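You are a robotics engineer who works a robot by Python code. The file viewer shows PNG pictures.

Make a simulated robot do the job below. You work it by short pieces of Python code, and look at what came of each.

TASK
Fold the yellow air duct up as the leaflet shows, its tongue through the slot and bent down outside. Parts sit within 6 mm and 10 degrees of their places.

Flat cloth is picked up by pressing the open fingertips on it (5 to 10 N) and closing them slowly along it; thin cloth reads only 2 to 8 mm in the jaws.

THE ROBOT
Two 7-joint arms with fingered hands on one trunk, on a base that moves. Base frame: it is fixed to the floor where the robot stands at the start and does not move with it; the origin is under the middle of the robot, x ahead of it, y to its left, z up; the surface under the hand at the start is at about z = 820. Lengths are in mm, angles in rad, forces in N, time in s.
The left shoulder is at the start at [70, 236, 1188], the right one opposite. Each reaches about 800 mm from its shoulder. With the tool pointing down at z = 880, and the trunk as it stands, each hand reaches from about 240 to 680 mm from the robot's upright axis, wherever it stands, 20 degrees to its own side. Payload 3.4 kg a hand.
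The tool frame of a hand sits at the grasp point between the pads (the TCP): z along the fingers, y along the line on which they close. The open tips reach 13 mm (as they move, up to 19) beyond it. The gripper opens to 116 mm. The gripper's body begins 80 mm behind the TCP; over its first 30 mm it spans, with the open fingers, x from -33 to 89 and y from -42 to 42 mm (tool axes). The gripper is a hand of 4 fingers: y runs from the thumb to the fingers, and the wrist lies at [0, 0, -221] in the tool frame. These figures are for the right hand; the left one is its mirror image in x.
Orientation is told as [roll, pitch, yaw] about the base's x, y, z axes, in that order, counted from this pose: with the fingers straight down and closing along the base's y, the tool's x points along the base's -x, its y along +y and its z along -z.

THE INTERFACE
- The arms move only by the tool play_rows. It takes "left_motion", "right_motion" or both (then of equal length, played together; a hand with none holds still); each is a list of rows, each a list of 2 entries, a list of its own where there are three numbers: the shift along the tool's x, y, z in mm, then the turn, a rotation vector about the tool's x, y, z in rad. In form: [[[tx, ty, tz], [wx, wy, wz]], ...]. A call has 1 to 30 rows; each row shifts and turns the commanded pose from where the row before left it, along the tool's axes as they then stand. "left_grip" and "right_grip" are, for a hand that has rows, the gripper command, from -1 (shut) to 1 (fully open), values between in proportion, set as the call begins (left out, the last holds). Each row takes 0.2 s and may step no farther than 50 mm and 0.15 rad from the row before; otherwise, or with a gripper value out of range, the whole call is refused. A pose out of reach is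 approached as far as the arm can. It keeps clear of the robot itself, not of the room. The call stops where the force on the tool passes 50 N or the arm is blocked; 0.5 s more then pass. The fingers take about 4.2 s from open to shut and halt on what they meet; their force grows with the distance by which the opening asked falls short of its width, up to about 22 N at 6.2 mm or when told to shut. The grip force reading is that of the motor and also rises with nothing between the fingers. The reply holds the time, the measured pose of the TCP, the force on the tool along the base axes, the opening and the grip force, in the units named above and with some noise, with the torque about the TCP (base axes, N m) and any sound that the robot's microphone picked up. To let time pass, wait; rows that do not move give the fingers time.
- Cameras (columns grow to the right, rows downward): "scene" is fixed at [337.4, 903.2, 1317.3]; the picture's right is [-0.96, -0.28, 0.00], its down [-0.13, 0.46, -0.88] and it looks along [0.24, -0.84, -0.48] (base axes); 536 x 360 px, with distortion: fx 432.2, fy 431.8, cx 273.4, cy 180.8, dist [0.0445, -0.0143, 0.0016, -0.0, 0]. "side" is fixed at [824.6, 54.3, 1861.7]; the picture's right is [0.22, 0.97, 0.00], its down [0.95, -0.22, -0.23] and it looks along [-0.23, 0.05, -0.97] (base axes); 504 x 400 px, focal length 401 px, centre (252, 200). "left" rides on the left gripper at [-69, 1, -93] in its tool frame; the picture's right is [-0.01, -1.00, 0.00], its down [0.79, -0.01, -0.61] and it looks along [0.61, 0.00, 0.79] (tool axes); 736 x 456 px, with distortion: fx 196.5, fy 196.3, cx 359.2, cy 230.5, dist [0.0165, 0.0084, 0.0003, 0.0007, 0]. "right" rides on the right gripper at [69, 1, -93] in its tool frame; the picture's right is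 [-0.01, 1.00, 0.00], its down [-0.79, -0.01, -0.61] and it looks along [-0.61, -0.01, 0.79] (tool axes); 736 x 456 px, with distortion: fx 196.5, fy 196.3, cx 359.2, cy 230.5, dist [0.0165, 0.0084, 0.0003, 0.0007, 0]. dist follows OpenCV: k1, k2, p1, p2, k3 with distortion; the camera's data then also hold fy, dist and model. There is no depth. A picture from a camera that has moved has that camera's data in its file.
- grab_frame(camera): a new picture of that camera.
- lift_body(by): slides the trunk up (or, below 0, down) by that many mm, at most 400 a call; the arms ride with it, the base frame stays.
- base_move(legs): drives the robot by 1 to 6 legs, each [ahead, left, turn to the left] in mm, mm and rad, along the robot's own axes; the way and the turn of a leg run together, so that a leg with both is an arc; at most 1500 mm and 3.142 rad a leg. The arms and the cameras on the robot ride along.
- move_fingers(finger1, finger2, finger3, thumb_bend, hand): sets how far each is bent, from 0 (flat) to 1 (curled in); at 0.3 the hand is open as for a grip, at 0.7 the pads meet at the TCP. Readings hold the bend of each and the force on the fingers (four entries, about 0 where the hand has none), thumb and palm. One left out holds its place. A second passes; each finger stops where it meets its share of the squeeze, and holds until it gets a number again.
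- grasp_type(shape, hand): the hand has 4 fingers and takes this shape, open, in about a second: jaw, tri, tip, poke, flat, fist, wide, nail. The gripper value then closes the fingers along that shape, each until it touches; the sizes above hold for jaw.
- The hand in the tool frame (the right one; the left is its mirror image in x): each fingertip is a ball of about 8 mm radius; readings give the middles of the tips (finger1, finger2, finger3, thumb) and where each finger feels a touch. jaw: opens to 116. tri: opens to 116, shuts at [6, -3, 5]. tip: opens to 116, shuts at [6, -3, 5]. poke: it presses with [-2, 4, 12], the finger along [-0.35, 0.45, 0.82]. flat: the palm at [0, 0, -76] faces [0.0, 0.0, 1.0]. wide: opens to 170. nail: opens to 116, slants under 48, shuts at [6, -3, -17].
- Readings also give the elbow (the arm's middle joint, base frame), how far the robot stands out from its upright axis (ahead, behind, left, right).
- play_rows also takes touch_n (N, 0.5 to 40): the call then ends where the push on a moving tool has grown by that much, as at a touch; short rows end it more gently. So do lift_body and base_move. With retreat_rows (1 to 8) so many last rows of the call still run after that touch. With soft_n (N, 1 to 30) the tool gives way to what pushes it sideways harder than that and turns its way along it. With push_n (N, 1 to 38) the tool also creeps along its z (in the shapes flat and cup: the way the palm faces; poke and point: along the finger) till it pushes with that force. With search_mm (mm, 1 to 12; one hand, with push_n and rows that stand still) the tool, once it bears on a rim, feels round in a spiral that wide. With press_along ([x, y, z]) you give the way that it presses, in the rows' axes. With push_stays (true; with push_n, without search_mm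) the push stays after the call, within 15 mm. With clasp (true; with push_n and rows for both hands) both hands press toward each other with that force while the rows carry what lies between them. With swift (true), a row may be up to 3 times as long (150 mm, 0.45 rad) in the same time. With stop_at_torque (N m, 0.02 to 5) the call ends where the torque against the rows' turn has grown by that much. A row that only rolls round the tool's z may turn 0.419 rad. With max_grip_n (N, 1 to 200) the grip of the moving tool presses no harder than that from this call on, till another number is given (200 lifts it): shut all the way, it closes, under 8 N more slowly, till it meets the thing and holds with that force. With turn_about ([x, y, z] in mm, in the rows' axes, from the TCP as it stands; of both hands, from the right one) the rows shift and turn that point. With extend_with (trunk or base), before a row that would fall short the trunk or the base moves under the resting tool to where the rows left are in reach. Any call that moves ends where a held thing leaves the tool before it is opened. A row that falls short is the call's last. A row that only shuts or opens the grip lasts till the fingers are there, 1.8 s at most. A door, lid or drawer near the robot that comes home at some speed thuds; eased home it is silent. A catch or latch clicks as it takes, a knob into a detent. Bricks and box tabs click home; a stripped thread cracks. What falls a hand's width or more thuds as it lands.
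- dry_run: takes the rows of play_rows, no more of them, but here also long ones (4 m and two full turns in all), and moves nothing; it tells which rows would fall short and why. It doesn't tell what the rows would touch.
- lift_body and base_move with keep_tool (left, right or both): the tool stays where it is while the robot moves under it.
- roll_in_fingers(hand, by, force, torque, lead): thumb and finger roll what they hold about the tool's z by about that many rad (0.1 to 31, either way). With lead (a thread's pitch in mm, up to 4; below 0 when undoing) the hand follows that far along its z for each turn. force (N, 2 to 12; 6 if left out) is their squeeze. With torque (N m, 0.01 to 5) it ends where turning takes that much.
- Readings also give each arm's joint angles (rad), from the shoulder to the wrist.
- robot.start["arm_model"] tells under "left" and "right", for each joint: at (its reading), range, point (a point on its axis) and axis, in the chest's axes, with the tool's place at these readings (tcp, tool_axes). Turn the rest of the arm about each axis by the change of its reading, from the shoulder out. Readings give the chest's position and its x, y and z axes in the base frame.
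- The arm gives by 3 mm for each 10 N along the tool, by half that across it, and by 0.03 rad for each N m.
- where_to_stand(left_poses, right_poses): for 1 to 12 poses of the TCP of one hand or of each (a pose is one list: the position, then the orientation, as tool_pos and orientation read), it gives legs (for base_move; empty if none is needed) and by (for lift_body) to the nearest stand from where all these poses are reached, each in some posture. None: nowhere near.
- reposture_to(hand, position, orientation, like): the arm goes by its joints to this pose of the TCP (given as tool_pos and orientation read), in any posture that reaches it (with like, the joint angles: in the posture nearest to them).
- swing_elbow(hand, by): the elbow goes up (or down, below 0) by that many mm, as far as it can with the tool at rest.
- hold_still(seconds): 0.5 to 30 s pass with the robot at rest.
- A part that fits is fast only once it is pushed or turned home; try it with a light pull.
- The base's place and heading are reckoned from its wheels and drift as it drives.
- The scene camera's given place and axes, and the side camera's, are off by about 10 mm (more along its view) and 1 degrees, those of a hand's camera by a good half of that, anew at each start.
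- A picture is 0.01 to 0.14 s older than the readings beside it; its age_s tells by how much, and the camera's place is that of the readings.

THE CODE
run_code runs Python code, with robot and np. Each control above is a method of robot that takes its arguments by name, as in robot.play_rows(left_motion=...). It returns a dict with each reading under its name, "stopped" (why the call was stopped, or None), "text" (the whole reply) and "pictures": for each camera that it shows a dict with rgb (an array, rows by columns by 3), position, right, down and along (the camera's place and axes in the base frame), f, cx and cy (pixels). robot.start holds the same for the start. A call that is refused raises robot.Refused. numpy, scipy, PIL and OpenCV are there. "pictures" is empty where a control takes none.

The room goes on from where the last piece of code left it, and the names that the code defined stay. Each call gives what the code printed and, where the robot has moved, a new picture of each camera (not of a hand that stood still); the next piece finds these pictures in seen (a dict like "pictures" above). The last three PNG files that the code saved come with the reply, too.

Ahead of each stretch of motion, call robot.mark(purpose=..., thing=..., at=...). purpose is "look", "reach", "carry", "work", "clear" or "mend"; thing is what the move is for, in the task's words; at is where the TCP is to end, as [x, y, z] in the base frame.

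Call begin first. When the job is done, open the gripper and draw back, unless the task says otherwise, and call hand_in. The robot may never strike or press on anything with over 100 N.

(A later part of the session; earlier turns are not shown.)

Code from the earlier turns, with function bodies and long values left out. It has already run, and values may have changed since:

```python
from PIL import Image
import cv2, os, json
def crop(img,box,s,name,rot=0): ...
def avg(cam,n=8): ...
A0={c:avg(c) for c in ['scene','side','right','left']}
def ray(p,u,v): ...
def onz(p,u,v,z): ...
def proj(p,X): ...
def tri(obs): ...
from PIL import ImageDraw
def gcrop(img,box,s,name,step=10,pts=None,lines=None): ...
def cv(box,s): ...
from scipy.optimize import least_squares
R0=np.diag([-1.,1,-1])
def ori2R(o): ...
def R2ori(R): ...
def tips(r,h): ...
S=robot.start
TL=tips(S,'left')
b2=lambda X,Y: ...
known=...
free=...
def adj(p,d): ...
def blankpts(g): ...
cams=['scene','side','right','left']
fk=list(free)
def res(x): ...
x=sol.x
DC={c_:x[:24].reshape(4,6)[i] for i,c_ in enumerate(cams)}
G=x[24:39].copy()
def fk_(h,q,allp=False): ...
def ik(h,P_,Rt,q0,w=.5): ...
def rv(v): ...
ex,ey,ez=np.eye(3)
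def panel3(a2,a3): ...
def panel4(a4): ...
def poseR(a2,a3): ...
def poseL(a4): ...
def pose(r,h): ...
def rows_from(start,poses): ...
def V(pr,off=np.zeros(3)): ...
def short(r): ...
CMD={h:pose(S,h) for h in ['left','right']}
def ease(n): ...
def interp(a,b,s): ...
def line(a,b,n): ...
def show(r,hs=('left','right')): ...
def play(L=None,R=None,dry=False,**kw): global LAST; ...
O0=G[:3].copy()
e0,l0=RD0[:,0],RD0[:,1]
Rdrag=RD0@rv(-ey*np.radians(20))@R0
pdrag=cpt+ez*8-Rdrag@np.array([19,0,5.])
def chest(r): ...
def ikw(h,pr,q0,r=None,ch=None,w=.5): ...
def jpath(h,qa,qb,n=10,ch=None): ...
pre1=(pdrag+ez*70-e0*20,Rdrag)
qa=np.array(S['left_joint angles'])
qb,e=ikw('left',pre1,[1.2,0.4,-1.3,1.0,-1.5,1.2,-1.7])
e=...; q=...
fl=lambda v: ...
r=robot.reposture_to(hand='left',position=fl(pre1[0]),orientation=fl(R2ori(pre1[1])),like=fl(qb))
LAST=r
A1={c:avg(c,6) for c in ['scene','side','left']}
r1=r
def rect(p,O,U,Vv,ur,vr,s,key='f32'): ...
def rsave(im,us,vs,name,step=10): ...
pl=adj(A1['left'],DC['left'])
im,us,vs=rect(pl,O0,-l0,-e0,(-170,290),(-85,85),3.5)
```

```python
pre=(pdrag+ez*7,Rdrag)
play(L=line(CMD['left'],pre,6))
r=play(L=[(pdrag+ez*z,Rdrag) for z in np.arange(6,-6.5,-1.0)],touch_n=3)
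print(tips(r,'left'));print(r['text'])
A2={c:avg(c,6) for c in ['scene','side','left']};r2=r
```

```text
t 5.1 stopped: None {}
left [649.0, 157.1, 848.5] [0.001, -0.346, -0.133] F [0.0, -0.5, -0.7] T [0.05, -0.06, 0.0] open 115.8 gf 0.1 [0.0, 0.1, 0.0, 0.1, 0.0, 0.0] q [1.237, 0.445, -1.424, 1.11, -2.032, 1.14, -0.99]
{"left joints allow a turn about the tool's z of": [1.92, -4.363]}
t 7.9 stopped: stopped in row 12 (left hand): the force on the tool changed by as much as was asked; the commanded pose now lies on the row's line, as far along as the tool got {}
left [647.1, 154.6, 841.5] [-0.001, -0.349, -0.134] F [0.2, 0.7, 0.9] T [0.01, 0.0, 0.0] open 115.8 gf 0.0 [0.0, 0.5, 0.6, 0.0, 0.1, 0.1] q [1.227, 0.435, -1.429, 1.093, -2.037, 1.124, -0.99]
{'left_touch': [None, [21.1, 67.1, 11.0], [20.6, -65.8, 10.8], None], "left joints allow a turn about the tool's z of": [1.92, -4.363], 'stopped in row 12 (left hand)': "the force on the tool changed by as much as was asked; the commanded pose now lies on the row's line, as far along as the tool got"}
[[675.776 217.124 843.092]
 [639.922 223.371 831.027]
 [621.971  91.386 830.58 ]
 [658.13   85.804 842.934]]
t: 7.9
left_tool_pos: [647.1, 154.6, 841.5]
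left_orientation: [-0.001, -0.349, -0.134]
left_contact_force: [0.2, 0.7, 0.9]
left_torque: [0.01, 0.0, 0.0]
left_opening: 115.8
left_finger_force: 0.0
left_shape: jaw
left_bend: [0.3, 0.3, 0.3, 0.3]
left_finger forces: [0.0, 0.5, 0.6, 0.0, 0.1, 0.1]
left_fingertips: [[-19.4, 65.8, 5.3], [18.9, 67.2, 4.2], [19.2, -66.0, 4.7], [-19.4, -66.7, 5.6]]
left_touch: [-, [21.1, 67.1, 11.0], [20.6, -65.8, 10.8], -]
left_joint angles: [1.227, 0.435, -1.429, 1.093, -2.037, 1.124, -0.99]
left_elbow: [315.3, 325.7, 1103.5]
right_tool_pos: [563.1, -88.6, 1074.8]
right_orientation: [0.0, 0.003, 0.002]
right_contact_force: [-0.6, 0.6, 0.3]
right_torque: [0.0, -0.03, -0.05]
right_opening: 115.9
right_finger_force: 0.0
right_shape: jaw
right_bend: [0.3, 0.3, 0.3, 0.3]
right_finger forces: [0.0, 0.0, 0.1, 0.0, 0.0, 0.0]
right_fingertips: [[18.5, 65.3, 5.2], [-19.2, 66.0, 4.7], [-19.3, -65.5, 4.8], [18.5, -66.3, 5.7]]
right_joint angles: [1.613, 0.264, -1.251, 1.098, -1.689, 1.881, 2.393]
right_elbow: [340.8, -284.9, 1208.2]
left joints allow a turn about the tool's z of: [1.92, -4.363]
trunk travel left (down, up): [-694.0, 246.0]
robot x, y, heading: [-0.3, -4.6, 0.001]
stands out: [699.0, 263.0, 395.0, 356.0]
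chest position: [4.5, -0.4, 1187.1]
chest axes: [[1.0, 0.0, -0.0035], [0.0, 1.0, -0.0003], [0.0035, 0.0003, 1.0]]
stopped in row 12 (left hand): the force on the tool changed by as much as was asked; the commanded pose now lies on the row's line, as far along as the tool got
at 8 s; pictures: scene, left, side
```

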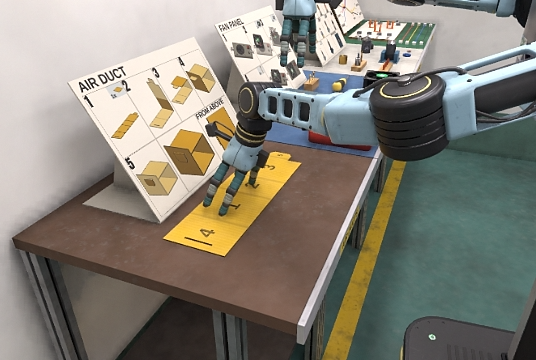

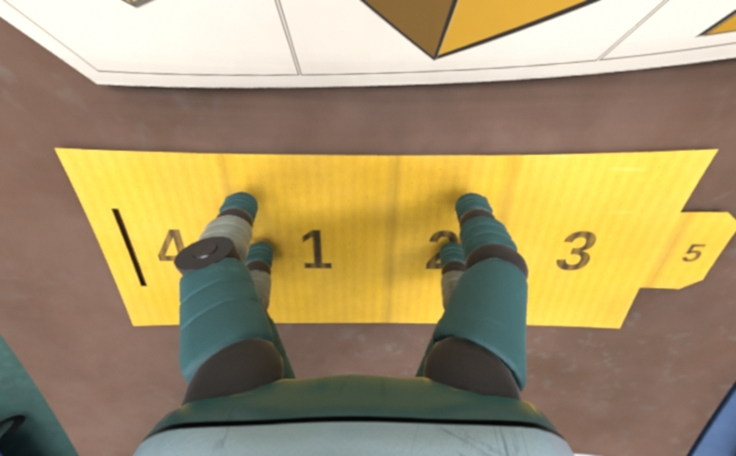

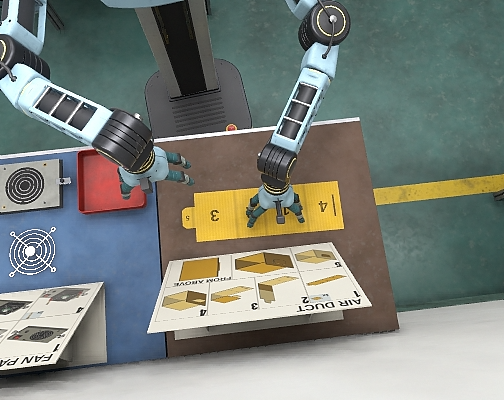

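```python
from scipy.ndimage import map_coordinates, gaussian_filter1d
def lin(x): return (np.clip(x,0,255)/255.)
def prof(p,uv,n,w,chan):
    t=np.arange(-w,w+.01,.1);q=uv+t[:,None]*n
    if q[:,0].min()<1 or q[:,1].min()<1 or q[:,0].max()>p['f32'].shape[1]-2 or q[:,1].max()>p['f32'].shape[0]-2: return None,None
    return t,np.stack([map_coordinates(p['f32'][...,c_],[q[:,1],q[:,0]],order=1) for c_ in range(3)],1)
def isyel(c_): return c_[0]>150 and c_[0]-c_[2]>90
def isbrown(c_): return 5<c_[0]-c_[2]<60 and c_[0]>70
def edgepts(p,Pa,Pb,kind,n=8,w=4):
    out=[]
    for s in (np.arange(n)+.5)/n*.86+.07:
        X=Pa+(Pb-Pa)*s;uv,uv2=proj(p,[X,X+(Pb-Pa)*.01]);d=uv2-uv;d/=np.linalg.norm(d);nn=np.array([-d[1],d[0]])
        ww=w if kind!='crease' else max(w,3)
        L_=[prof(p,uv+d*k,nn,ww,0) for k in (-1.5,-.5,.5,1.5)]
        if any(l[0] is None for l in L_): continue
        t=L_[0][0];c_=np.mean([l[1] for l in L_],0);y=c_[:,0]+c_[:,1]
        if kind=='edge':
            if not((isyel(c_[0]) and isbrown(c_[-1])) or (isyel(c_[-1]) and isbrown(c_[0]))): continue
            m=(y[:8].mean()+y[-8:].mean())/2;i=np.where(np.diff(np.sign(y-m))!=0)[0]
            if len(i)!=1: continue
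            i=i[0];t0=t[i]+.1*(m-y[i])/(y[i+1]-y[i])
        else:
            if not(isyel(c_[0]) and isyel(c_[-1])): continue
            b_=np.linspace(y[:8].mean(),y[-8:].mean(),len(y))-y
            if b_.max()<8: continue
            b_=np.clip(b_-.3*b_.max(),0,None);t0=(b_*t).sum()/b_.sum()
        out.append(uv+nn*t0)
    return out
def lines_flat(g):
    x0,y0,z0,yaw,W,L1,L2,L3,L4,tw,sl,tc,tl=g
    R_=rv(ez*yaw);O=np.array([x0,y0,z0]);f=lambda e,l:O+R_@np.array([e,l,0])
    l4=L1/2+L4;l23=-L1/2-L2;l3_=l23-L3;w=W/2
    return {'near':(f(-w,l4),f(-w,l3_),'edge',24),'far':(f(w,l4),f(w,l3_),'edge',24),'e4':(f(-w,l4),f(w,l4),'edge',8),
    'e3n':(f(-w,l3_),f(-tw/2-3,l3_),'edge',3),'e3f':(f(w,l3_),f(tw/2+3,l3_),'edge',3),'tip':(f(-17,l3_-tl),f(17,l3_-tl),'edge',4),
    'tn':(f(-tw/2,l3_-8),f(-tw/2,l3_-21),'edge',3),'tf':(f(tw/2,l3_-8),f(tw/2,l3_-21),'edge',3),
    'c41':(f(-w+5,L1/2),f(w-5,L1/2),'crease',8),'c12':(f(-w+5,-L1/2),f(w-5,-L1/2),'crease',8),'c23':(f(-w+5,l23),f(w-5,l23),'crease',8),'c5':(f(-24,l3_-tc),f(24,l3_-tc),'crease',4),
    'slot':(f(-26,L1/2+sl),f(26,L1/2+sl),'slot',5)}
def ldist(p,Pa,Pb,rays_cam):
    Rm=np.stack([p['right'],p['down'],p['along']],1)
    n=np.cross(Pa-p['position'],Pb-p['position']);n/=np.linalg.norm(n);nc=Rm.T@n
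    return rays_cam@nc/np.hypot(nc[0],nc[1])*p['f']
def camrays(p,uvs):
    K=np.array([[p['f'],0,p['cx']],[0,p.get('fy',p['f']),p['cy']],[0,0,1]]);d=np.array(p.get('dist',np.zeros(5)),float)
    xy=cv2.undistortPointsIter(np.array(uvs,float).reshape(-1,1,2),K,d,None,None,(3,200,1e-10))[:,0]
    return np.c_[xy,np.ones(len(xy))]
views=[('scene',A0['scene']),('side',A0['side']),('right',A0['right']),('left',A1['left']),('left',A2['left'])]
g=np.array([G[0],G[1],823.3,G[3],130,111.3,75.3,108,92.6,56.5,74.6,6,34])
D=np.array([DC[c_] for c_ in cams]);D[3]*=.5;Xf=x[39:].copy()
a8=cv((195,70),8);b9=cv((235,130),9);T1=tips(r1,'left')
known2=known+[('scene',T1[0],a8(145,836)),('scene',T1[1],a8(276,912)),('scene',T1[2],a8(515,683)),('side',T1[0],b9(625,690)),('side',T1[3],b9(130,735)),('left',TL[0],(238.5,210))][:4]
known2=[k for k in known2 if k[0] in('scene','side')]
for it in range(3):
    OB=[]
    for c_,p in views:
        q=adj(p,D[cams.index(c_)])
        for k,(Pa,Pb,kind,n) in lines_flat(g).items():
            mm=np.linalg.norm(np.diff(proj(q,[(Pa+Pb)/2,(Pa+Pb)/2+l0]),axis=0))
            pts=edgepts(q,Pa,Pb,kind,n,w=(max(3,7*mm) if kind!='edge' else (3 if c_ in cams[:2] else 5)))
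            if pts: OB.append((c_,p,k,camrays(p,pts),kind))
    def res2(x):
        D=x[:24].reshape(4,6);g=x[24:37];X=x[37:].reshape(-1,3);Ln=lines_flat(g);r=[];cache={}
        for c_,p,k,rc,kind in OB:
            if id(p) not in cache: cache[id(p)]=adj(p,D[cams.index(c_)])
            r+=list(ldist(cache[id(p)],Ln[k][0],Ln[k][1],rc)/(.4 if kind!='crease' else .7))
        C={c_:adj(A0[c_],D[i]) for i,c_ in enumerate(cams)}
        for c_,P_,uv in known2: r+=list((proj(C[c_],P_)[0]-uv)/0.7)
        for k,P_ in zip(fk,X):
            for c_,uv in free[k].items(): r+=list((proj(C[c_],P_)[0]-uv)/0.6)
            if k.startswith('tab'): r.append((P_[2]-(g[2]-1.5))/1.0)
        for i in range(4): r+=list(D[i]/((1 if i<2 else .6)*np.array([8,8,12,.014,.014,.014])))
        r.append((g[2]-823.2)/.4)
        return np.array(r)
    s2=least_squares(res2,np.r_[D.ravel(),g,Xf],x_scale='jac',loss='soft_l1',max_nfev=30)
    D=s2.x[:24].reshape(4,6);g=s2.x[24:37];Xf=s2.x[37:]
    print(2*s2.cost,len(s2.fun));print(D);print(g)
print(np.sqrt(np.diag(np.linalg.inv(s2.jac.T@s2.jac)))[:37])
for k,P_ in zip(fk,Xf.reshape(-1,3)):print(k,P_)
DC={c_:D[i].copy() for i,c_ in enumerate(cams)};G2=g.copy()
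O0=g[:3].copy();yaw0=g[3];RD0=rv(ez*yaw0);e0,l0=RD0[:,0],RD0[:,1]
im,us,vs=rect(adj(A2['left'],DC['left']),O0,-l0,-e0,(-170,290),(-85,85),3.5);rsave(im,us,vs,'a.png',20)
im,us,vs=rect(adj(A2['left'],DC['left']),O0,-l0,-e0,(-160,-110),(-40,40),12);rsave(im,us,vs,'b.png',5)
y=im[(vs>-20)&(vs<20)].mean(0)[:,0];print([(round(u,1),int(v)) for u,v in zip(us[::6],y[::6]) if -137<u<-124])
```

```text
140.03304170839579 548
[[-2.677 -1.42  15.84  -0.013  0.002  0.007]
 [-3.529 -0.176 -2.773 -0.013  0.003 -0.002]
 [ 1.243  5.135 -7.923  0.005 -0.005 -0.006]
 [ 1.202 -4.178 -7.135  0.014  0.002  0.001]]
[636.761 186.48  822.805  -0.133 130.922 110.608  76.303 108.367  92.843  56.298  74.703   5.63   34.189]
223.71062863630792 589
[[-3.497 -0.708 14.476 -0.012  0.003  0.006]
 [-4.502  0.342 -4.126 -0.012  0.004 -0.003]
 [ 0.221  5.735 -7.511  0.007 -0.003 -0.006]
 [ 1.431 -3.545 -7.7    0.019  0.001  0.002]]
[636.621 186.744 822.59   -0.132 130.846 110.932  76.652 108.361  93.326  56.44   75.117   5.295  34.054]
220.66248339157178 588
[[-3.559 -0.688 14.381 -0.012  0.003  0.006]
 [-4.488  0.35  -4.231 -0.012  0.004 -0.003]
 [ 0.226  5.796 -7.566  0.007 -0.003 -0.006]
 [ 1.53  -3.553 -7.704  0.019  0.001  0.002]]
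[636.647 186.719 822.561  -0.132 130.871 110.943  76.645 108.381  93.339  56.434  75.157   5.315  34.061]
[1.428 0.999 1.692 0.001 0.002 0.002 3.072 3.004 1.66  0.003 0.003 0.002 1.139 1.805 0.979 0.004 0.002 0.002 0.983 0.78  0.701 0.001 0.001 0.002
 0.688 0.951 0.723 0.002 0.228 0.335 0.301 0.348 0.323 0.24  0.318 0.306 0.278]
tabNL [425.521 454.827 820.208]
tabNLi [435.762 453.73  820.092]
tabNR [ 366.632 -119.228  820.913]
tabFL [993.913 391.789 820.474]
lfTL [ 899.812  266.615 1085.469]
lfTR [ 854.537 -154.24  1084.735]
lfBL [748.363 282.178 824.159]
lfBR [ 703.163 -138.238  825.7  ]
l2BL [ 718.142 -311.713  825.209]
l2TL [ 869.728 -324.459 1086.651]
grill [ 600.756 -478.569  834.3  ]
[(np.float64(-137.0), 226), (np.float64(-136.5), 226), (np.float64(-136.0), 225), (np.float64(-135.5), 225), (np.float64(-135.0), 225), (np.float64(-134.5), 225), (np.float64(-134.0), 219), (np.float64(-133.5), 198), (np.float64(-133.0), 158), (np.float64(-132.5), 108), (np.float64(-132.0), 64), (np.float64(-131.5), 40), (np.float64(-131.0), 35), (np.float64(-130.5), 41), (np.float64(-130.0), 57), (np.float64(-129.5), 89), (np.float64(-129.0), 135), (np.float64(-128.5), 180), (np.float64(-128.0), 209), (np.float64(-127.5), 222), (np.float64(-127.0), 225), (np.float64(-126.5), 225), (np.float64(-126.0), 225), (np.float64(-125.5), 226), (np.float64(-125.0), 226), (np.float64(-124.5), 227)]
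at 8 s; pictures: a.png, b.png
```

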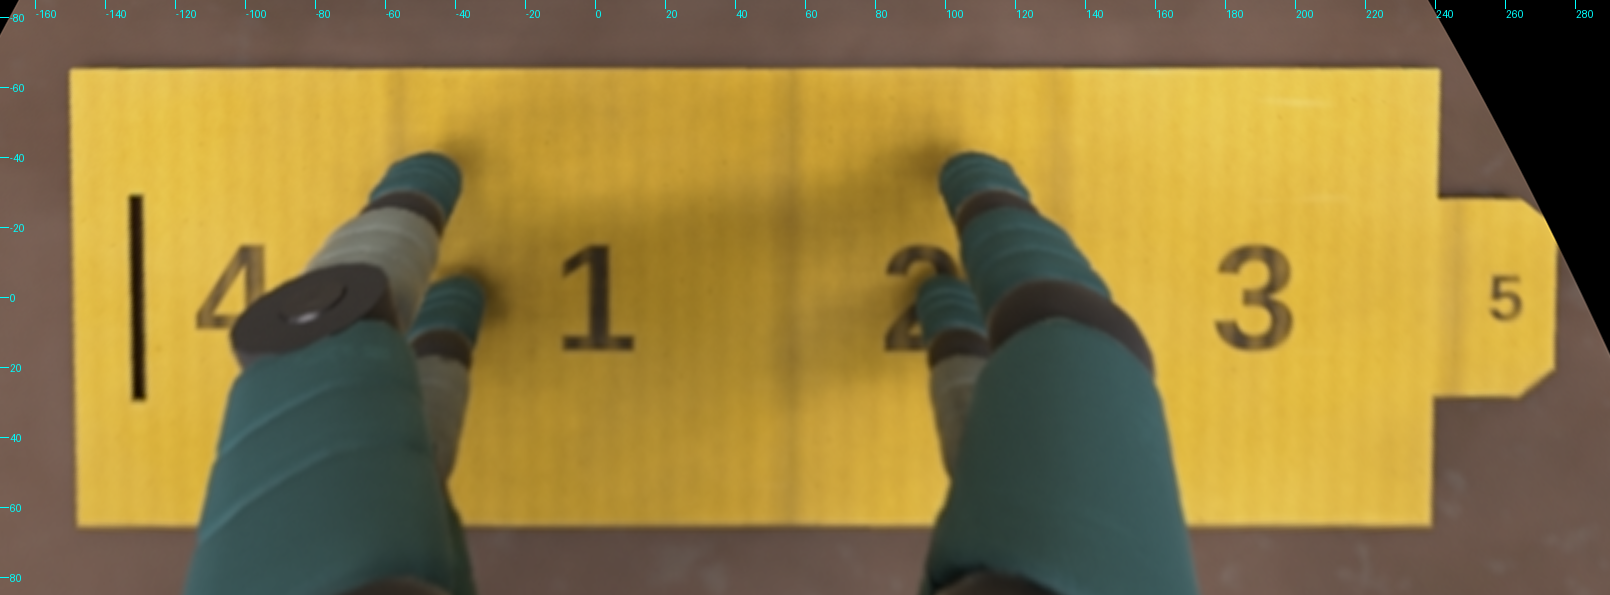

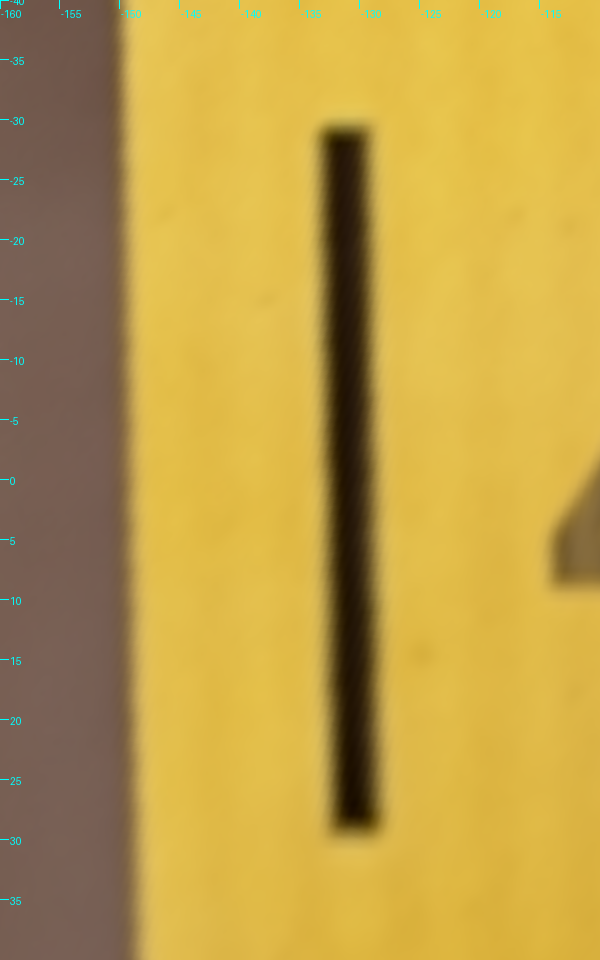

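```python
for i in range(6):
    r=robot.grab_frame(camera='left');p=r['pictures']['left'];print(p['position'],p['along'],r.get('left_tool_pos'),r.get('left_contact_force'),r.get('left_torque'),r.get('t'))
print(r.keys())
for A,r_ in ((A0,S),(A1,r1),(A2,r2)):
    p,R_=pose(r_,'left');print(R_.T@(A['left']['position']-p),R_.T@A['left']['along'])
def res3(x):
    D=x[:24].reshape(4,6);g=x[24:37];Vn=x[37:49].reshape(2,6);X=x[49:].reshape(-1,3);Ln=lines_flat(g);r=[];cache={}
    for c_,p,k,rc,kind in OB:
        if id(p) not in cache:
            d=D[cams.index(c_)]+(Vn[0] if p is A1['left'] else Vn[1] if p is A2['left'] else 0)
            cache[id(p)]=adj(p,d)
        r+=list(ldist(cache[id(p)],Ln[k][0],Ln[k][1],rc)/(.3 if kind!='crease' else .7))
    C={c_:adj(A0[c_],D[i]) for i,c_ in enumerate(cams)}
    for c_,P_,uv in known2: r+=list((proj(C[c_],P_)[0]-uv)/0.7)
    for k,P_ in zip(fk,X):
        for c_,uv in free[k].items(): r+=list((proj(C[c_],P_)[0]-uv)/0.6)
        if k.startswith('tab'): r.append((P_[2]-(g[2]-1.5))/1.0)
    for i in range(4): r+=list(D[i]/((1 if i<2 else .6)*np.array([8,8,12,.014,.014,.014])))
    r+=list((Vn/np.array([1,1,1,.003,.003,.003])).ravel())
    r.append((g[2]-823.2)/.4)
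    return np.array(r)
s3=least_squares(res3,np.r_[D.ravel(),G2,np.zeros(12),Xf],x_scale='jac',loss='soft_l1',max_nfev=30)
print(2*s3.cost);print(s3.x[:24].reshape(4,6));print(s3.x[24:37]);print(s3.x[37:49])
i=0
for c_,p,k,rc,kind in OB:
    n=len(rc);
    if c_=='left':print(c_,k,s3.fun[i:i+n].round(1))
    i+=n
```

```text
[681.  150.6 951.8] [-0.298  0.035 -0.954] None None None None
[681.  150.6 951.8] [-0.298  0.035 -0.954] None None None None
[681.  150.6 951.8] [-0.298  0.035 -0.954] None None None None
[681.  150.6 951.8] [-0.298  0.035 -0.954] None None None None
[681.  150.6 951.8] [-0.298  0.035 -0.954] None None None None
[681.  150.6 951.8] [-0.298  0.035 -0.954] None None None None
dict_keys(['stopped', 'text', 'taken', 'pictures'])
[-68.29    1.493 -91.837] [ 0.609 -0.005  0.793]
[-67.549  -0.296 -92.548] [ 0.608 -0.007  0.794]
[-69.791   0.473 -91.98 ] [ 0.608 -0.004  0.794]
80.92727904498219
[[-2.284 -2.484 17.714 -0.014  0.002  0.007]
 [-4.398  0.118  0.818 -0.012  0.004 -0.002]
 [ 2.454  4.09  -7.183  0.004 -0.006 -0.005]
 [ 1.976 -5.743 -7.234  0.007 -0.001  0.003]]
[636.294 186.198 823.134  -0.134 130.407 110.403  75.911 107.636  92.553  56.315  74.442   5.478  34.054]
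[ 0.002 -0.481 -0.035  0.    -0.     0.001  0.328  0.671  0.191 -0.001  0.001  0.001]
left near [-0.3  0.  -0.  -0.1  0.3  0.1  0.1 -0.  -0.5 -0.2  0.4  0.4  0.9  0.3]
left far [-0.4 -0.1  0.5  0.1  0.3  0.1  0.  -0.1 -0.5 -0.3 -0.1  0.3  0.4  0.3 -0.2 -0.3 -0.6 -0.   0.2  0.6 -0.1 -0.2  0.4 -0.3]
left e4 [-0.  -0.   0.2  0.2 -0.1 -0.1  0.2]
left e3n [-0.2 -0.2 -0. ]
left e3f [-0.1 -0.2 -0.2]
left tip [-0.  -0.2 -0.1  0.1]
left tn [ 0.1 -0.1 -0.2]
left tf [-0.1 -0.1 -0.2]
left c41 [ 0.2 -0.  -0.   0.2  0.1 -0.2 -0.3 -0.3]
left c12 [ 0.1  0.1  0.1 -0.3 -0.2 -0.2  0.2 -0. ]
left c23 [-0.3  9.3  0.6  0.  -0.5]
left c5 [-0.2 -0.  -0.  -0.2]
left slot [-0.2  0.2  0.1 -0. ]
left near [ 0.  -0.4  0.2  0.2 -0.1 -0.1 -0.1 -0.8 -0.1  0.5  0.6  0.3  0.   0.4]
left far [-0.1 -0.2 -0.8  0.3  0.3  0.2 -0.1 -0.1 -0.3  0.1  0.5  0.   0.3  0.2 -0.4 -0.6  0.1  0.7  0.7  0.8 -0.2 -0.3 -0.2  0.3]
left e4 [-0.  -0.2 -0.1 -0.1  0.1  0.  -0.   0.3]
left e3n [-0.3 -0.2 -0.2]
left e3f [-0.3  0.1 -0.2]
left tip [-0.   0.1  0.3]
left tn [-0.3 -0.5 -0.6]
left tf [-0.7 -0.4  0.1]
left c41 [-0.3]
left c12 [ 0.4  0.5  0.1 -0.9 -0.4 -0.5  0.2  0.3]
left c23 [ 0.1 -0.3]
left c5 [ 0.1  0.2 -0.  -0.1]
left slot [-0.2 -0.1  0.1 -0.   0.2]
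at 8 s; pictures: none, as the robot has not moved
```

```python
D=s3.x[:24].reshape(4,6);DC={c_:D[i].copy() for i,c_ in enumerate(cams)};G2=s3.x[24:37].copy();XF=dict(zip(fk,s3.x[49:].reshape(-1,3)))
O0=G2[:3].copy();yaw0=G2[3];RD0=rv(ez*yaw0);e0,l0=RD0[:,0],RD0[:,1]
tl_=XF['tabNL']-XF['tabNR'];tl_[2]=0;tl_/=np.linalg.norm(tl_);tn_=np.cross(tl_,ez)
over=lambda P_:-(P_-XF['tabNL'])@tn_
print(XF['tabNL'],XF['tabNR'],over(O0-e0*65+l0*93),over(O0-e0*65-l0*171))
dist=33-over(O0-e0*65+l0*93);print(dist)
CMD['left']=(pdrag+ez*.8,Rdrag)
p0=CMD['left'][0].copy()
robot.mark(purpose='work',thing='yellow air duct',at=fl(p0-e0*dist))
PA=fl(Rdrag.T@(-ez))
play(L=[(p0-e0*dist,Rdrag)],dry=True)
r=play(L=[CMD['left']]*2+line(CMD['left'],(p0-e0*40,Rdrag),6),push_n=5,press_along=PA)
print(r['left_fingertips'])
```

```text
[424.816 453.1   820.751] [ 363.569 -116.992  821.688] -176.30996185261787 -169.18928994921419
209.30996185261787
['every row is in reach']
t 9.9 stopped: None {}
left [608.7, 160.3, 840.0] [0.0, -0.351, -0.135] F [3.1, -1.0, 5.3] T [0.04, -0.02, -0.03] open 115.8 gf 0.1 [0.1, 3.2, 2.7, 0.1, 0.1, 0.0] q [1.199, 0.578, -1.449, 1.361, -2.091, 1.15, -0.853]
{'left_touch': [None, [22.1, 69.5, 10.0], [21.4, -69.1, 10.7], None], "left joints allow a turn about the tool's z of": [2.269, -4.363]}
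[[-19.4, 65.8, 5.3], [18.9, 66.4, 5.5], [18.1, -67.1, 4.6], [-19.4, -66.7, 5.6]]
at 10 s; pictures: scene, left, side
```

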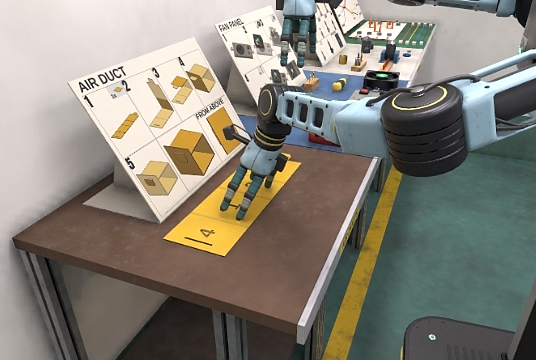

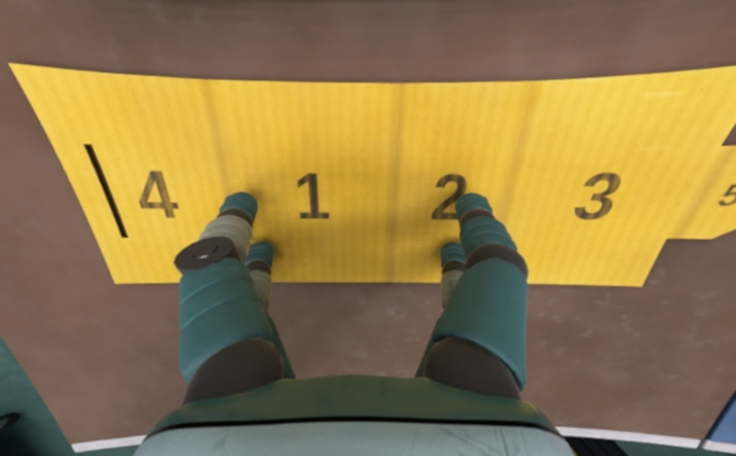

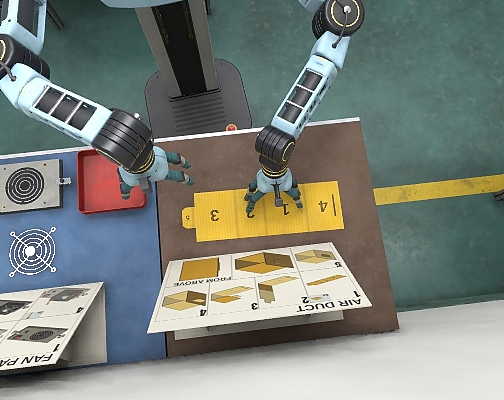

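```python
r3=r
A3={c:avg(c,16) for c in ['scene','side','left','right']}
for c_ in ['scene','side','right']:
    Ln=lines_flat(G2)
    for k in ['near','far','e4','e3n','e3f','tip','slot']:
        Pa,Pb,kind,n=Ln[k];o=[]
        for A in (A0,A3):
            q=adj(A0[c_],DC[c_]);q['f32']=A[c_]['f32']
            segs=[(Pa,Pa+(Pb-Pa)*.2),(Pa+(Pb-Pa)*.85,Pb)] if k in('near','far') else [(Pa,Pb)]
            for a_,b_ in segs:
                pts=edgepts(q,a_,b_,kind,10,w=3)
                if pts:
                    X=(np.array([onz(q,*u,G2[2]) for u in pts])-O0)@RD0
                    o.append((round(float(X[:,0 if k in('near','far') else 1].mean()),2),len(pts)))
                else:o.append(None)
        print(c_,k,o)
d=np.clip(128+3*(A3['scene']['f32']*A0['scene']['f32'][260:300,100:250].mean()/A3['scene']['f32'][260:300,100:250].mean()-A0['scene']['f32']),0,255).astype(np.uint8)
gcrop(d,(150,140,315,270),6,'a.png')
gcrop(A3['scene']['rgb'],(200,165,275,235),12,'b.png')
print(r3['text'])
```

```text
scene near [(-65.12, 10), (-65.28, 10), (-65.45, 10), (-65.58, 10)]
scene far [(65.23, 10), (65.23, 10), (64.93, 10), None]
scene e4 [(147.61, 10), (147.6, 10)]
scene e3n [(-238.78, 9), (-238.74, 9)]
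scene e3f [(-238.98, 10), None]
scene tip [(-273.02, 10), None]
scene slot [(129.71, 10), (129.7, 10)]
side near [(-65.26, 10), (-65.2, 10), (-65.55, 10), (-65.41, 10)]
side far [(65.25, 10), (65.25, 10), (64.95, 10), (65.0, 10)]
side e4 [(147.87, 10), (147.86, 10)]
side e3n [(-238.8, 10), (-238.81, 10)]
side e3f [(-238.8, 10), (-238.79, 10)]
side tip [(-272.77, 10), (-272.77, 10)]
side slot [(129.62, 10), (129.61, 10)]
right near [(-65.31, 10), (-65.26, 10), None, (-65.38, 10)]
right far [(65.13, 10), (65.34, 10), (64.98, 9), (65.29, 10)]
right e4 [(147.86, 10), None]
right e3n [(-238.74, 10), (-237.99, 10)]
right e3f [(-239.02, 10), (-238.22, 10)]
right tip [(-272.79, 10), (-272.0, 10)]
right slot [(129.57, 10), None]
t: 9.9
left_tool_pos: [608.7, 160.3, 840.0]
left_orientation: [0.0, -0.351, -0.135]
left_contact_force: [3.1, -1.0, 5.3]
left_torque: [0.04, -0.02, -0.03]
left_opening: 115.8
left_finger_force: 0.1
left_shape: jaw
left_bend: [0.3, 0.3, 0.29, 0.3]
left_finger forces: [0.1, 3.2, 2.7, 0.1, 0.1, 0.0]
left_fingertips: [[-19.4, 65.8, 5.3], [18.9, 66.4, 5.5], [18.1, -67.1, 4.6], [-19.4, -66.7, 5.6]]
left_touch: [-, [22.1, 69.5, 10.0], [21.4, -69.1, 10.7], -]
left_joint angles: [1.199, 0.578, -1.449, 1.361, -2.091, 1.15, -0.853]
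left_elbow: [298.7, 363.0, 1103.8]
right_tool_pos: [561.8, -88.2, 1073.5]
right_orientation: [0.001, 0.003, 0.0]
right_contact_force: [-0.2, 1.0, -0.2]
right_torque: [-0.03, 0.02, -0.03]
right_opening: 115.9
right_finger_force: 0.0
right_shape: jaw
right_bend: [0.3, 0.3, 0.3, 0.3]
right_finger forces: [0.0, 0.0, 0.0, 0.0, 0.0, 0.0]
right_fingertips: [[18.5, 65.3, 5.2], [-19.2, 66.0, 4.7], [-19.3, -65.5, 4.8], [18.5, -66.3, 5.7]]
right_joint angles: [1.613, 0.264, -1.251, 1.098, -1.689, 1.881, 2.393]
right_elbow: [340.8, -284.9, 1208.2]
left joints allow a turn about the tool's z of: [2.269, -4.363]
trunk travel left (down, up): [-694.0, 246.0]
robot x, y, heading: [-0.3, -4.6, 0.001]
stands out: [659.0, 263.0, 431.0, 356.0]
chest position: [4.3, -0.7, 1187.2]
chest axes: [[1.0, -0.0001, -0.0033], [0.0001, 1.0, 0.0], [0.0033, 0.0, 1.0]]
at 10 s; pictures: a.png, b.png
```

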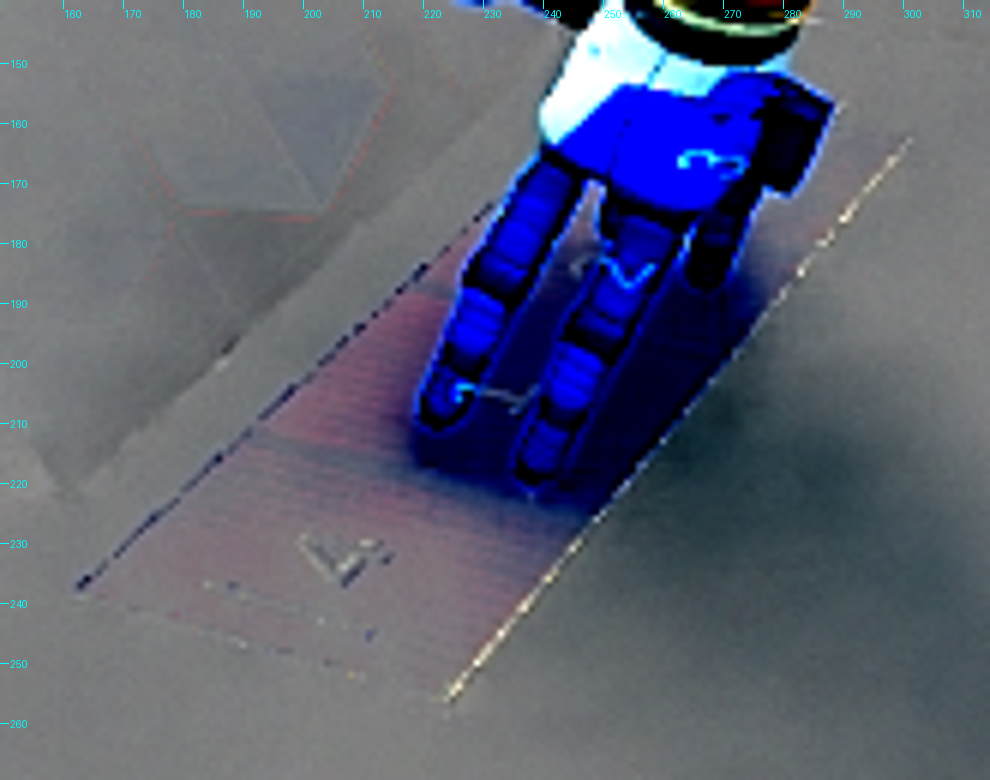

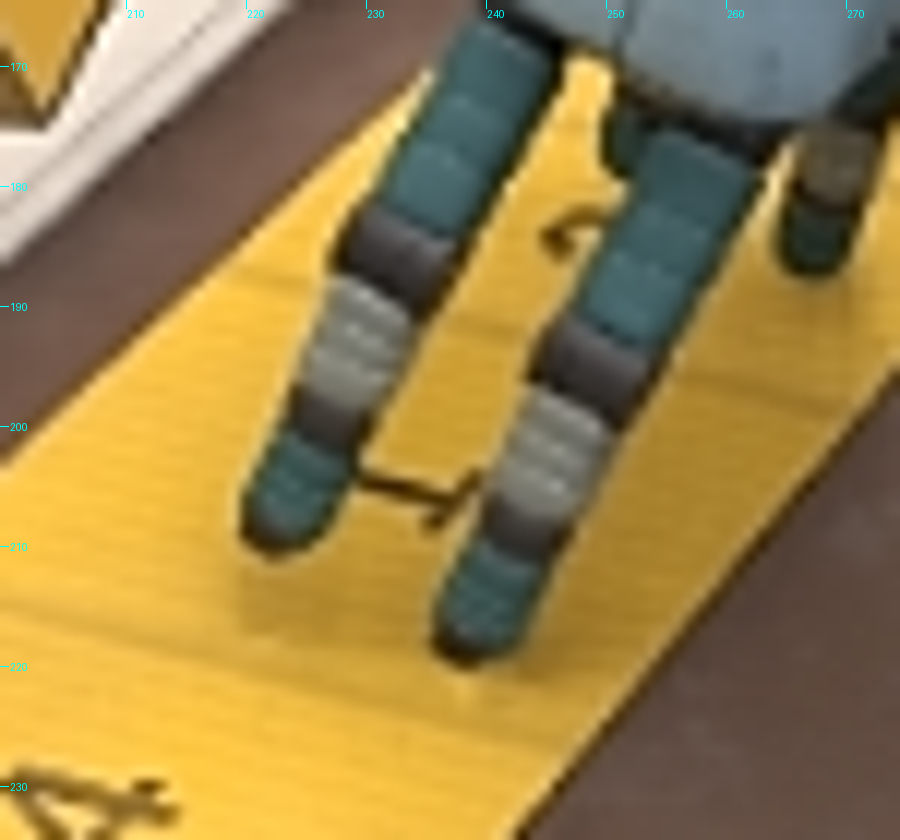

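```python
robot.mark(purpose='mend',thing='yellow air duct',at=fl(pdrag-ez*17))
r=robot.grasp_type(shape='wide',hand='left');LAST=r;show(r,['left']);print(r['left_fingertips'])
ft=np.array(r['left_fingertips']);tz=ft[1:3,2].mean()
CMD['left']=(p0-e0*40-ez*2.5,Rdrag)
pd2=O0-l0*30+ez*8-Rdrag@np.array([19,0,tz]);print(pd2,CMD['left'][0])
a_=CMD['left'];ctrl=np.r_[pd2[:2],a_[0][2]];end=pd2+ez*2
r=play(L=[((1-s)**2*a_[0]+2*s*(1-s)*ctrl+s*s*end,Rdrag) for s in ease(5)])
robot.mark(purpose='work',thing='yellow air duct',at=fl(pd2-e0*dist))
r=play(L=[CMD['left']]*4+line(CMD['left'],(end-e0*20,Rdrag),4),push_n=5,press_along=PA)
print(r['left_fingertips'])
```

```text
t 10.8 stopped: None {}
left [608.2, 161.1, 838.3] [0.0, -0.348, -0.134] F [-0.5, 0.3, -0.5] T [-0.01, -0.01, -0.02] open 169.7 gf 0.0 [0.0, 0.1, 0.1, 0.1, 0.0, 0.1] q [1.196, 0.579, -1.45, 1.363, -2.091, 1.148, -0.852]
[[-18.6, 93.6, -12.8], [18.5, 93.0, -12.1], [19.1, -94.8, -12.5], [-19.4, -94.0, -12.5]]
[654.143 153.473 826.075] [608.382 160.487 839.024]
t 12.2 stopped: None {}
left [655.6, 151.5, 826.3] [-0.002, -0.346, -0.134] F [-0.6, 0.4, -0.5] T [-0.02, -0.02, 0.01] open 169.4 gf 0.0 [0.1, 0.0, 0.1, 0.0, 0.0, 0.1] q [1.213, 0.387, -1.435, 1.007, -2.033, 1.089, -1.023]
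{"left joints allow a turn about the tool's z of": [1.92, -4.363]}
t 14.5 stopped: None {}
left [635.6, 153.7, 823.3] [-0.001, -0.349, -0.134] F [3.8, -1.3, 7.6] T [0.09, 0.13, 0.04] open 168.6 gf 0.1 [0.0, 3.8, 3.3, 0.0, 0.0, 0.0] q [1.194, 0.463, -1.447, 1.15, -2.065, 1.098, -0.946]
{'left_touch': [None, [20.9, 92.9, -5.4], [21.0, -92.4, -6.6], None], "left joints allow a turn about the tool's z of": [2.094, -4.363]}
[[-19.3, 94.0, -13.4], [19.2, 93.5, -11.8], [18.8, -91.7, -11.7], [-19.4, -94.0, -12.5]]
at 14 s; pictures: scene, left, side
```

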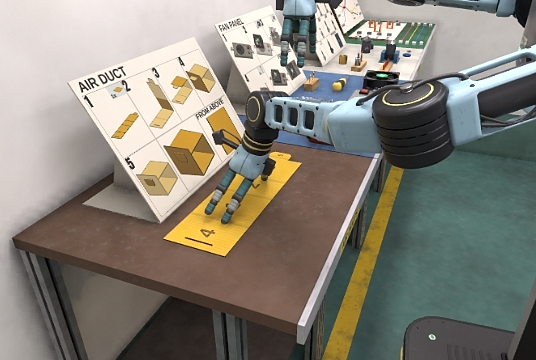

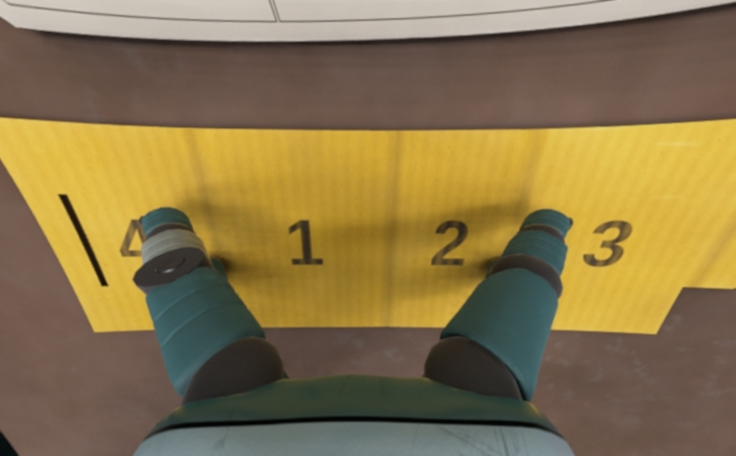

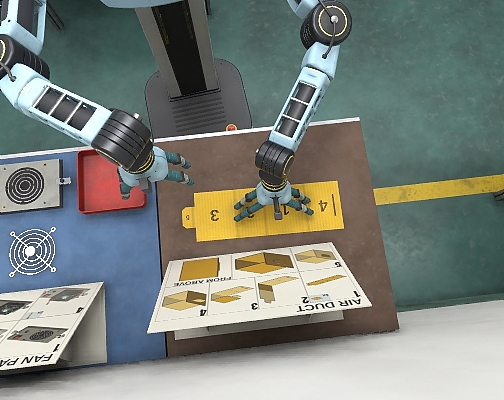

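```python
r4=r
def shift_meas(A):
  for c_ in ['scene','side']:
    Ln=lines_flat(G2)
    for k in ['near','far','e4']:
        Pa,Pb,kind,n=Ln[k];o=[]
        q=adj(A[c_],DC[c_])
        segs=[(Pa,Pa+(Pb-Pa)*.2),(Pa+(Pb-Pa)*.85,Pb)] if k in('near','far') else [(Pa,Pb)]
        for a_,b_ in segs:
            pts=edgepts(q,a_,b_,kind,10,w=6)
            if pts:
                X=(np.array([onz(q,*u,G2[2]) for u in pts])-O0)@RD0
                o.append((round(float(X[:,0 if k in('near','far') else 1].mean()),2),len(pts)))
        print(c_,k,o)
A4={c:avg(c,8) for c in ['scene','side','left']}
shift_meas(A4)
gcrop(A4['scene']['rgb'],(190,160,275,235),12,'b.png')
```

```text
scene near [(-65.91, 10), (-66.01, 8)]
scene far [(64.59, 10)]
scene e4 [(147.69, 10)]
side near [(-66.03, 10), (-65.88, 10)]
side far [(64.41, 10), (64.45, 10)]
side e4 [(147.96, 10)]
at 14 s; pictures: b.png
```

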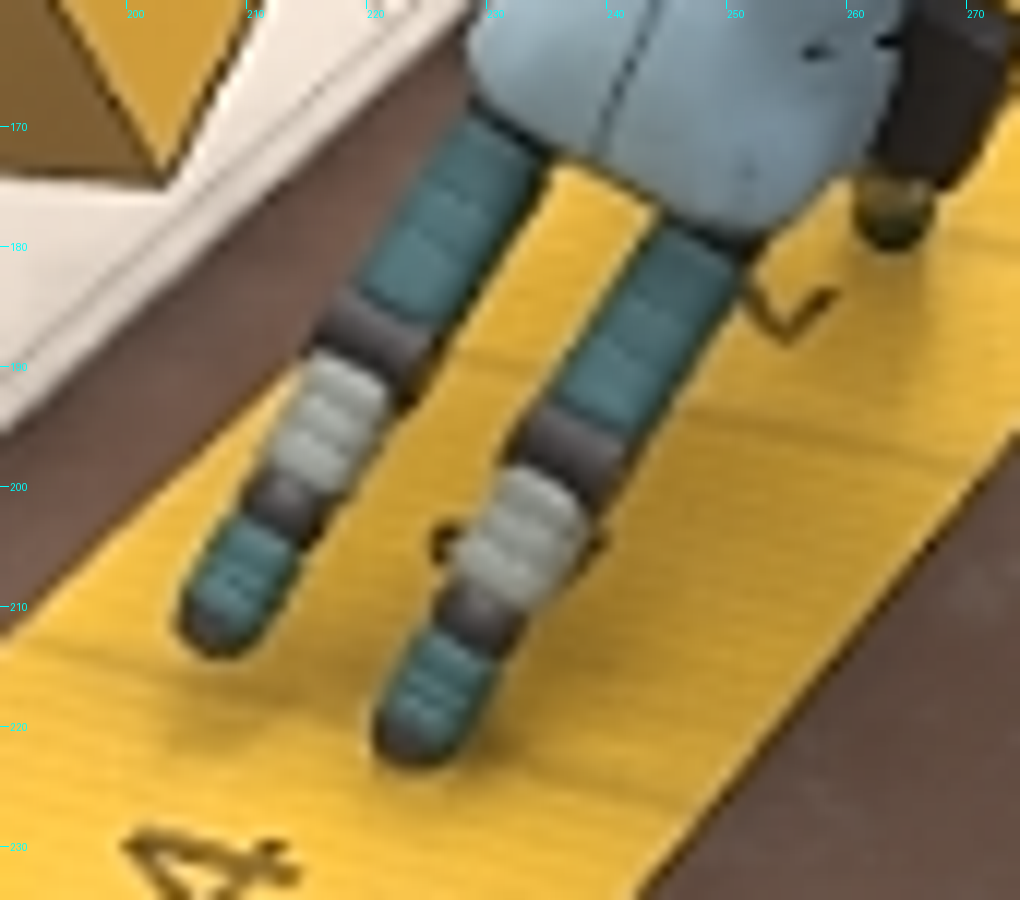

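```python
Rh=RD0@rv(-ey*np.radians(50))@R0
tp=np.array([19,0,-12.])
tipA=CMD['left'][0]+Rdrag@tp
tipB=O0-l0*30+e0*73.5+ez*8.5
path=[]
for s in ease(9):
    R_=interp((tipA,Rdrag),(tipB,Rh),s)[1]
    c1=tipA+ez*22;c2=tipB+ez*22
    t_=(1-s)**3*tipA+3*s*(1-s)**2*c1+3*s*s*(1-s)*c2+s**3*tipB
    path.append((t_-R_@tp,R_))
pB=path[-1][0]
CMD['left']=(CMD['left'][0],Rdrag)
if play(L=path+[(pB-e0*100,Rh),(pB-e0*215,Rh)],dry=True):
    robot.mark(purpose='mend',thing='yellow air duct',at=fl(pB))
    r=play(L=path);print(pB,(tips(r,'left')-O0)@RD0)
```

```text
['left hand would fall short: row 11 (row 11: joint 5 at its end (1 is at the shoulder); short by 97.0 mm and 0.0 rad; another posture of the arm reaches the last pose; with extend_with the robot looks for a place from which the rows are in reach)']
at 14 s; pictures: scene, side
```

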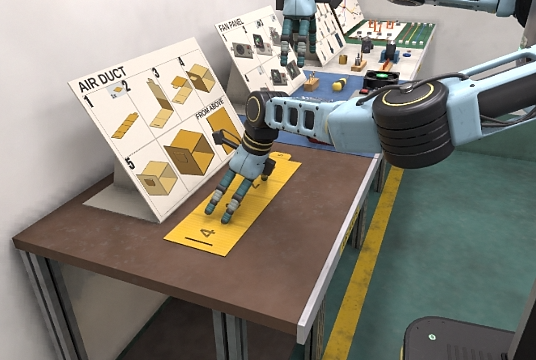

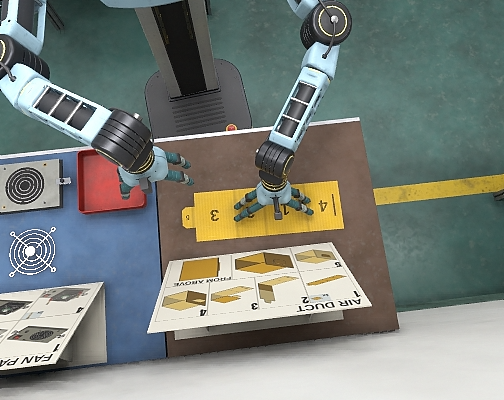

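```python
Rp=lambda deg:RD0@rv(-ey*np.radians(deg))@R0
Rh=Rp(45)
path=[]
for s in ease(9):
    R_=interp((tipA,Rdrag),(tipB,Rh),s)[1]
    c1=tipA+ez*20;c2=tipB+ez*20
    t_=(1-s)**3*tipA+3*s*(1-s)**2*c1+3*s*s*(1-s)*c2+s**3*tipB
    path.append((t_-R_@tp,R_))
pB=path[-1][0]
def dragpose(d,z=0):
    R_=Rp(45-25*np.clip((d-25)/150,0,1));return tipB-e0*d+ez*z-R_@tp,R_
if play(L=path+[dragpose(d) for d in (25,60,100,150,215)],dry=True):
    robot.mark(purpose='mend',thing='yellow air duct',at=fl(pB))
    r=play(L=path);print(pB,(tips(r,'left')-O0)@RD0)
    if not r['stopped']:
        robot.mark(purpose='work',thing='yellow air duct',at=fl(dragpose(214)[0]))
        r=play(L=[CMD['left']]*3+[dragpose(25*s) for s in ease(7)],push_n=2.5,press_along=fl(Rh.T@(-ez)))
        print((tips(r,'left')-O0)@RD0)
```

```text
['every row is in reach']
t 16.7 stopped: None {}
left [725.9, 144.0, 834.3] [-0.001, -0.778, -0.136] F [-0.5, 0.6, -0.4] T [-0.04, 0.01, -0.01] open 169.8 gf 0.0 [0.1, 0.1, 0.0, 0.0, 0.1, 0.0] q [1.145, 0.372, -1.457, 0.958, -2.419, 0.656, -0.78]
{"left joints allow a turn about the tool's z of": [2.793, -4.189]}
[726.851 143.719 836.584] [[  99.038   64.155   34.19 ]
 [  71.476   65.211    7.31 ]
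 [  70.124 -123.086    8.299]
 [  99.232 -123.846   33.753]]
t 19.1 stopped: None {}
left [699.8, 150.0, 830.2] [0.0, -0.786, -0.134] F [2.4, 0.1, 3.2] T [0.03, 0.06, 0.02] open 169.9 gf 0.2 [0.1, 1.3, 1.4, 0.0, 0.0, 0.0] q [1.108, 0.469, -1.457, 1.141, -2.529, 0.705, -0.658]
{'left_touch': [None, [24.5, 94.2, -10.7], [24.1, -93.5, -11.2], None], "left joints allow a turn about the tool's z of": [3.142, -4.189]}
[[  71.931   66.61    30.191]
 [  44.299   66.71     3.94 ]
 [  43.733 -120.69     3.94 ]
 [  72.638 -121.39    29.625]]
at 19 s; pictures: scene, left, side
```

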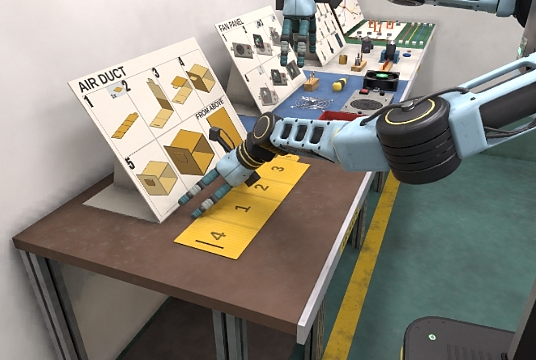

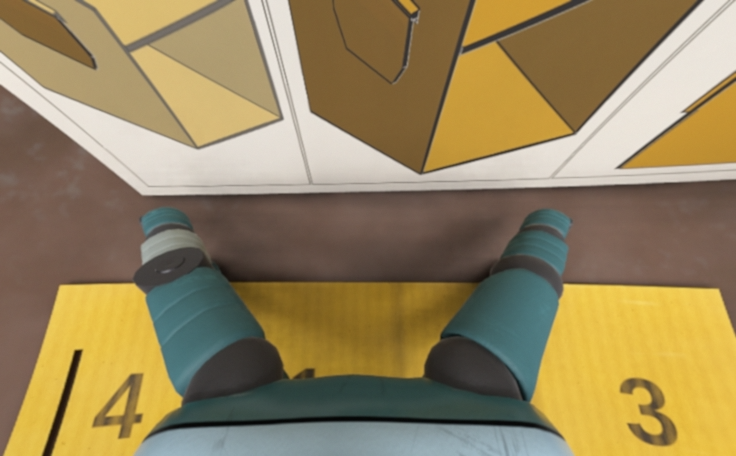

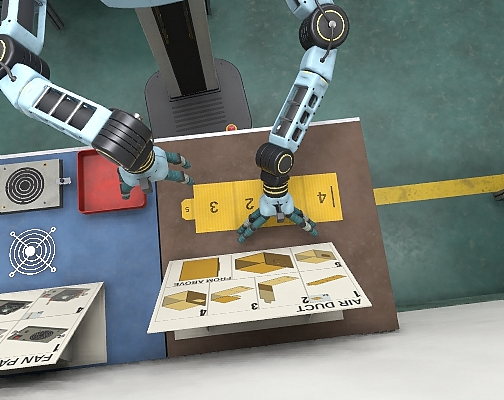

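```python
r5=r
A5={c:avg(c,8) for c in ['scene','side','left','right']}
g5=G2.copy();g5[:3]-=e0*25
for c_,box,s,n in [('scene',(165,140,325,270),8,'a.png'),('side',(172,165,352,250),8,'b.png'),('right',(340,80,660,225),4.5,'c.png')]:
    q=adj(A5[c_],DC[c_])
    gcrop(q['rgb'],box,s,n,pts=np.vstack([proj(q,[v[0],v[1]]) for k,v in lines_flat(g5).items() if k in('near','far','tip')]))
```

```text
at 19 s; pictures: a.png, b.png, c.png
```

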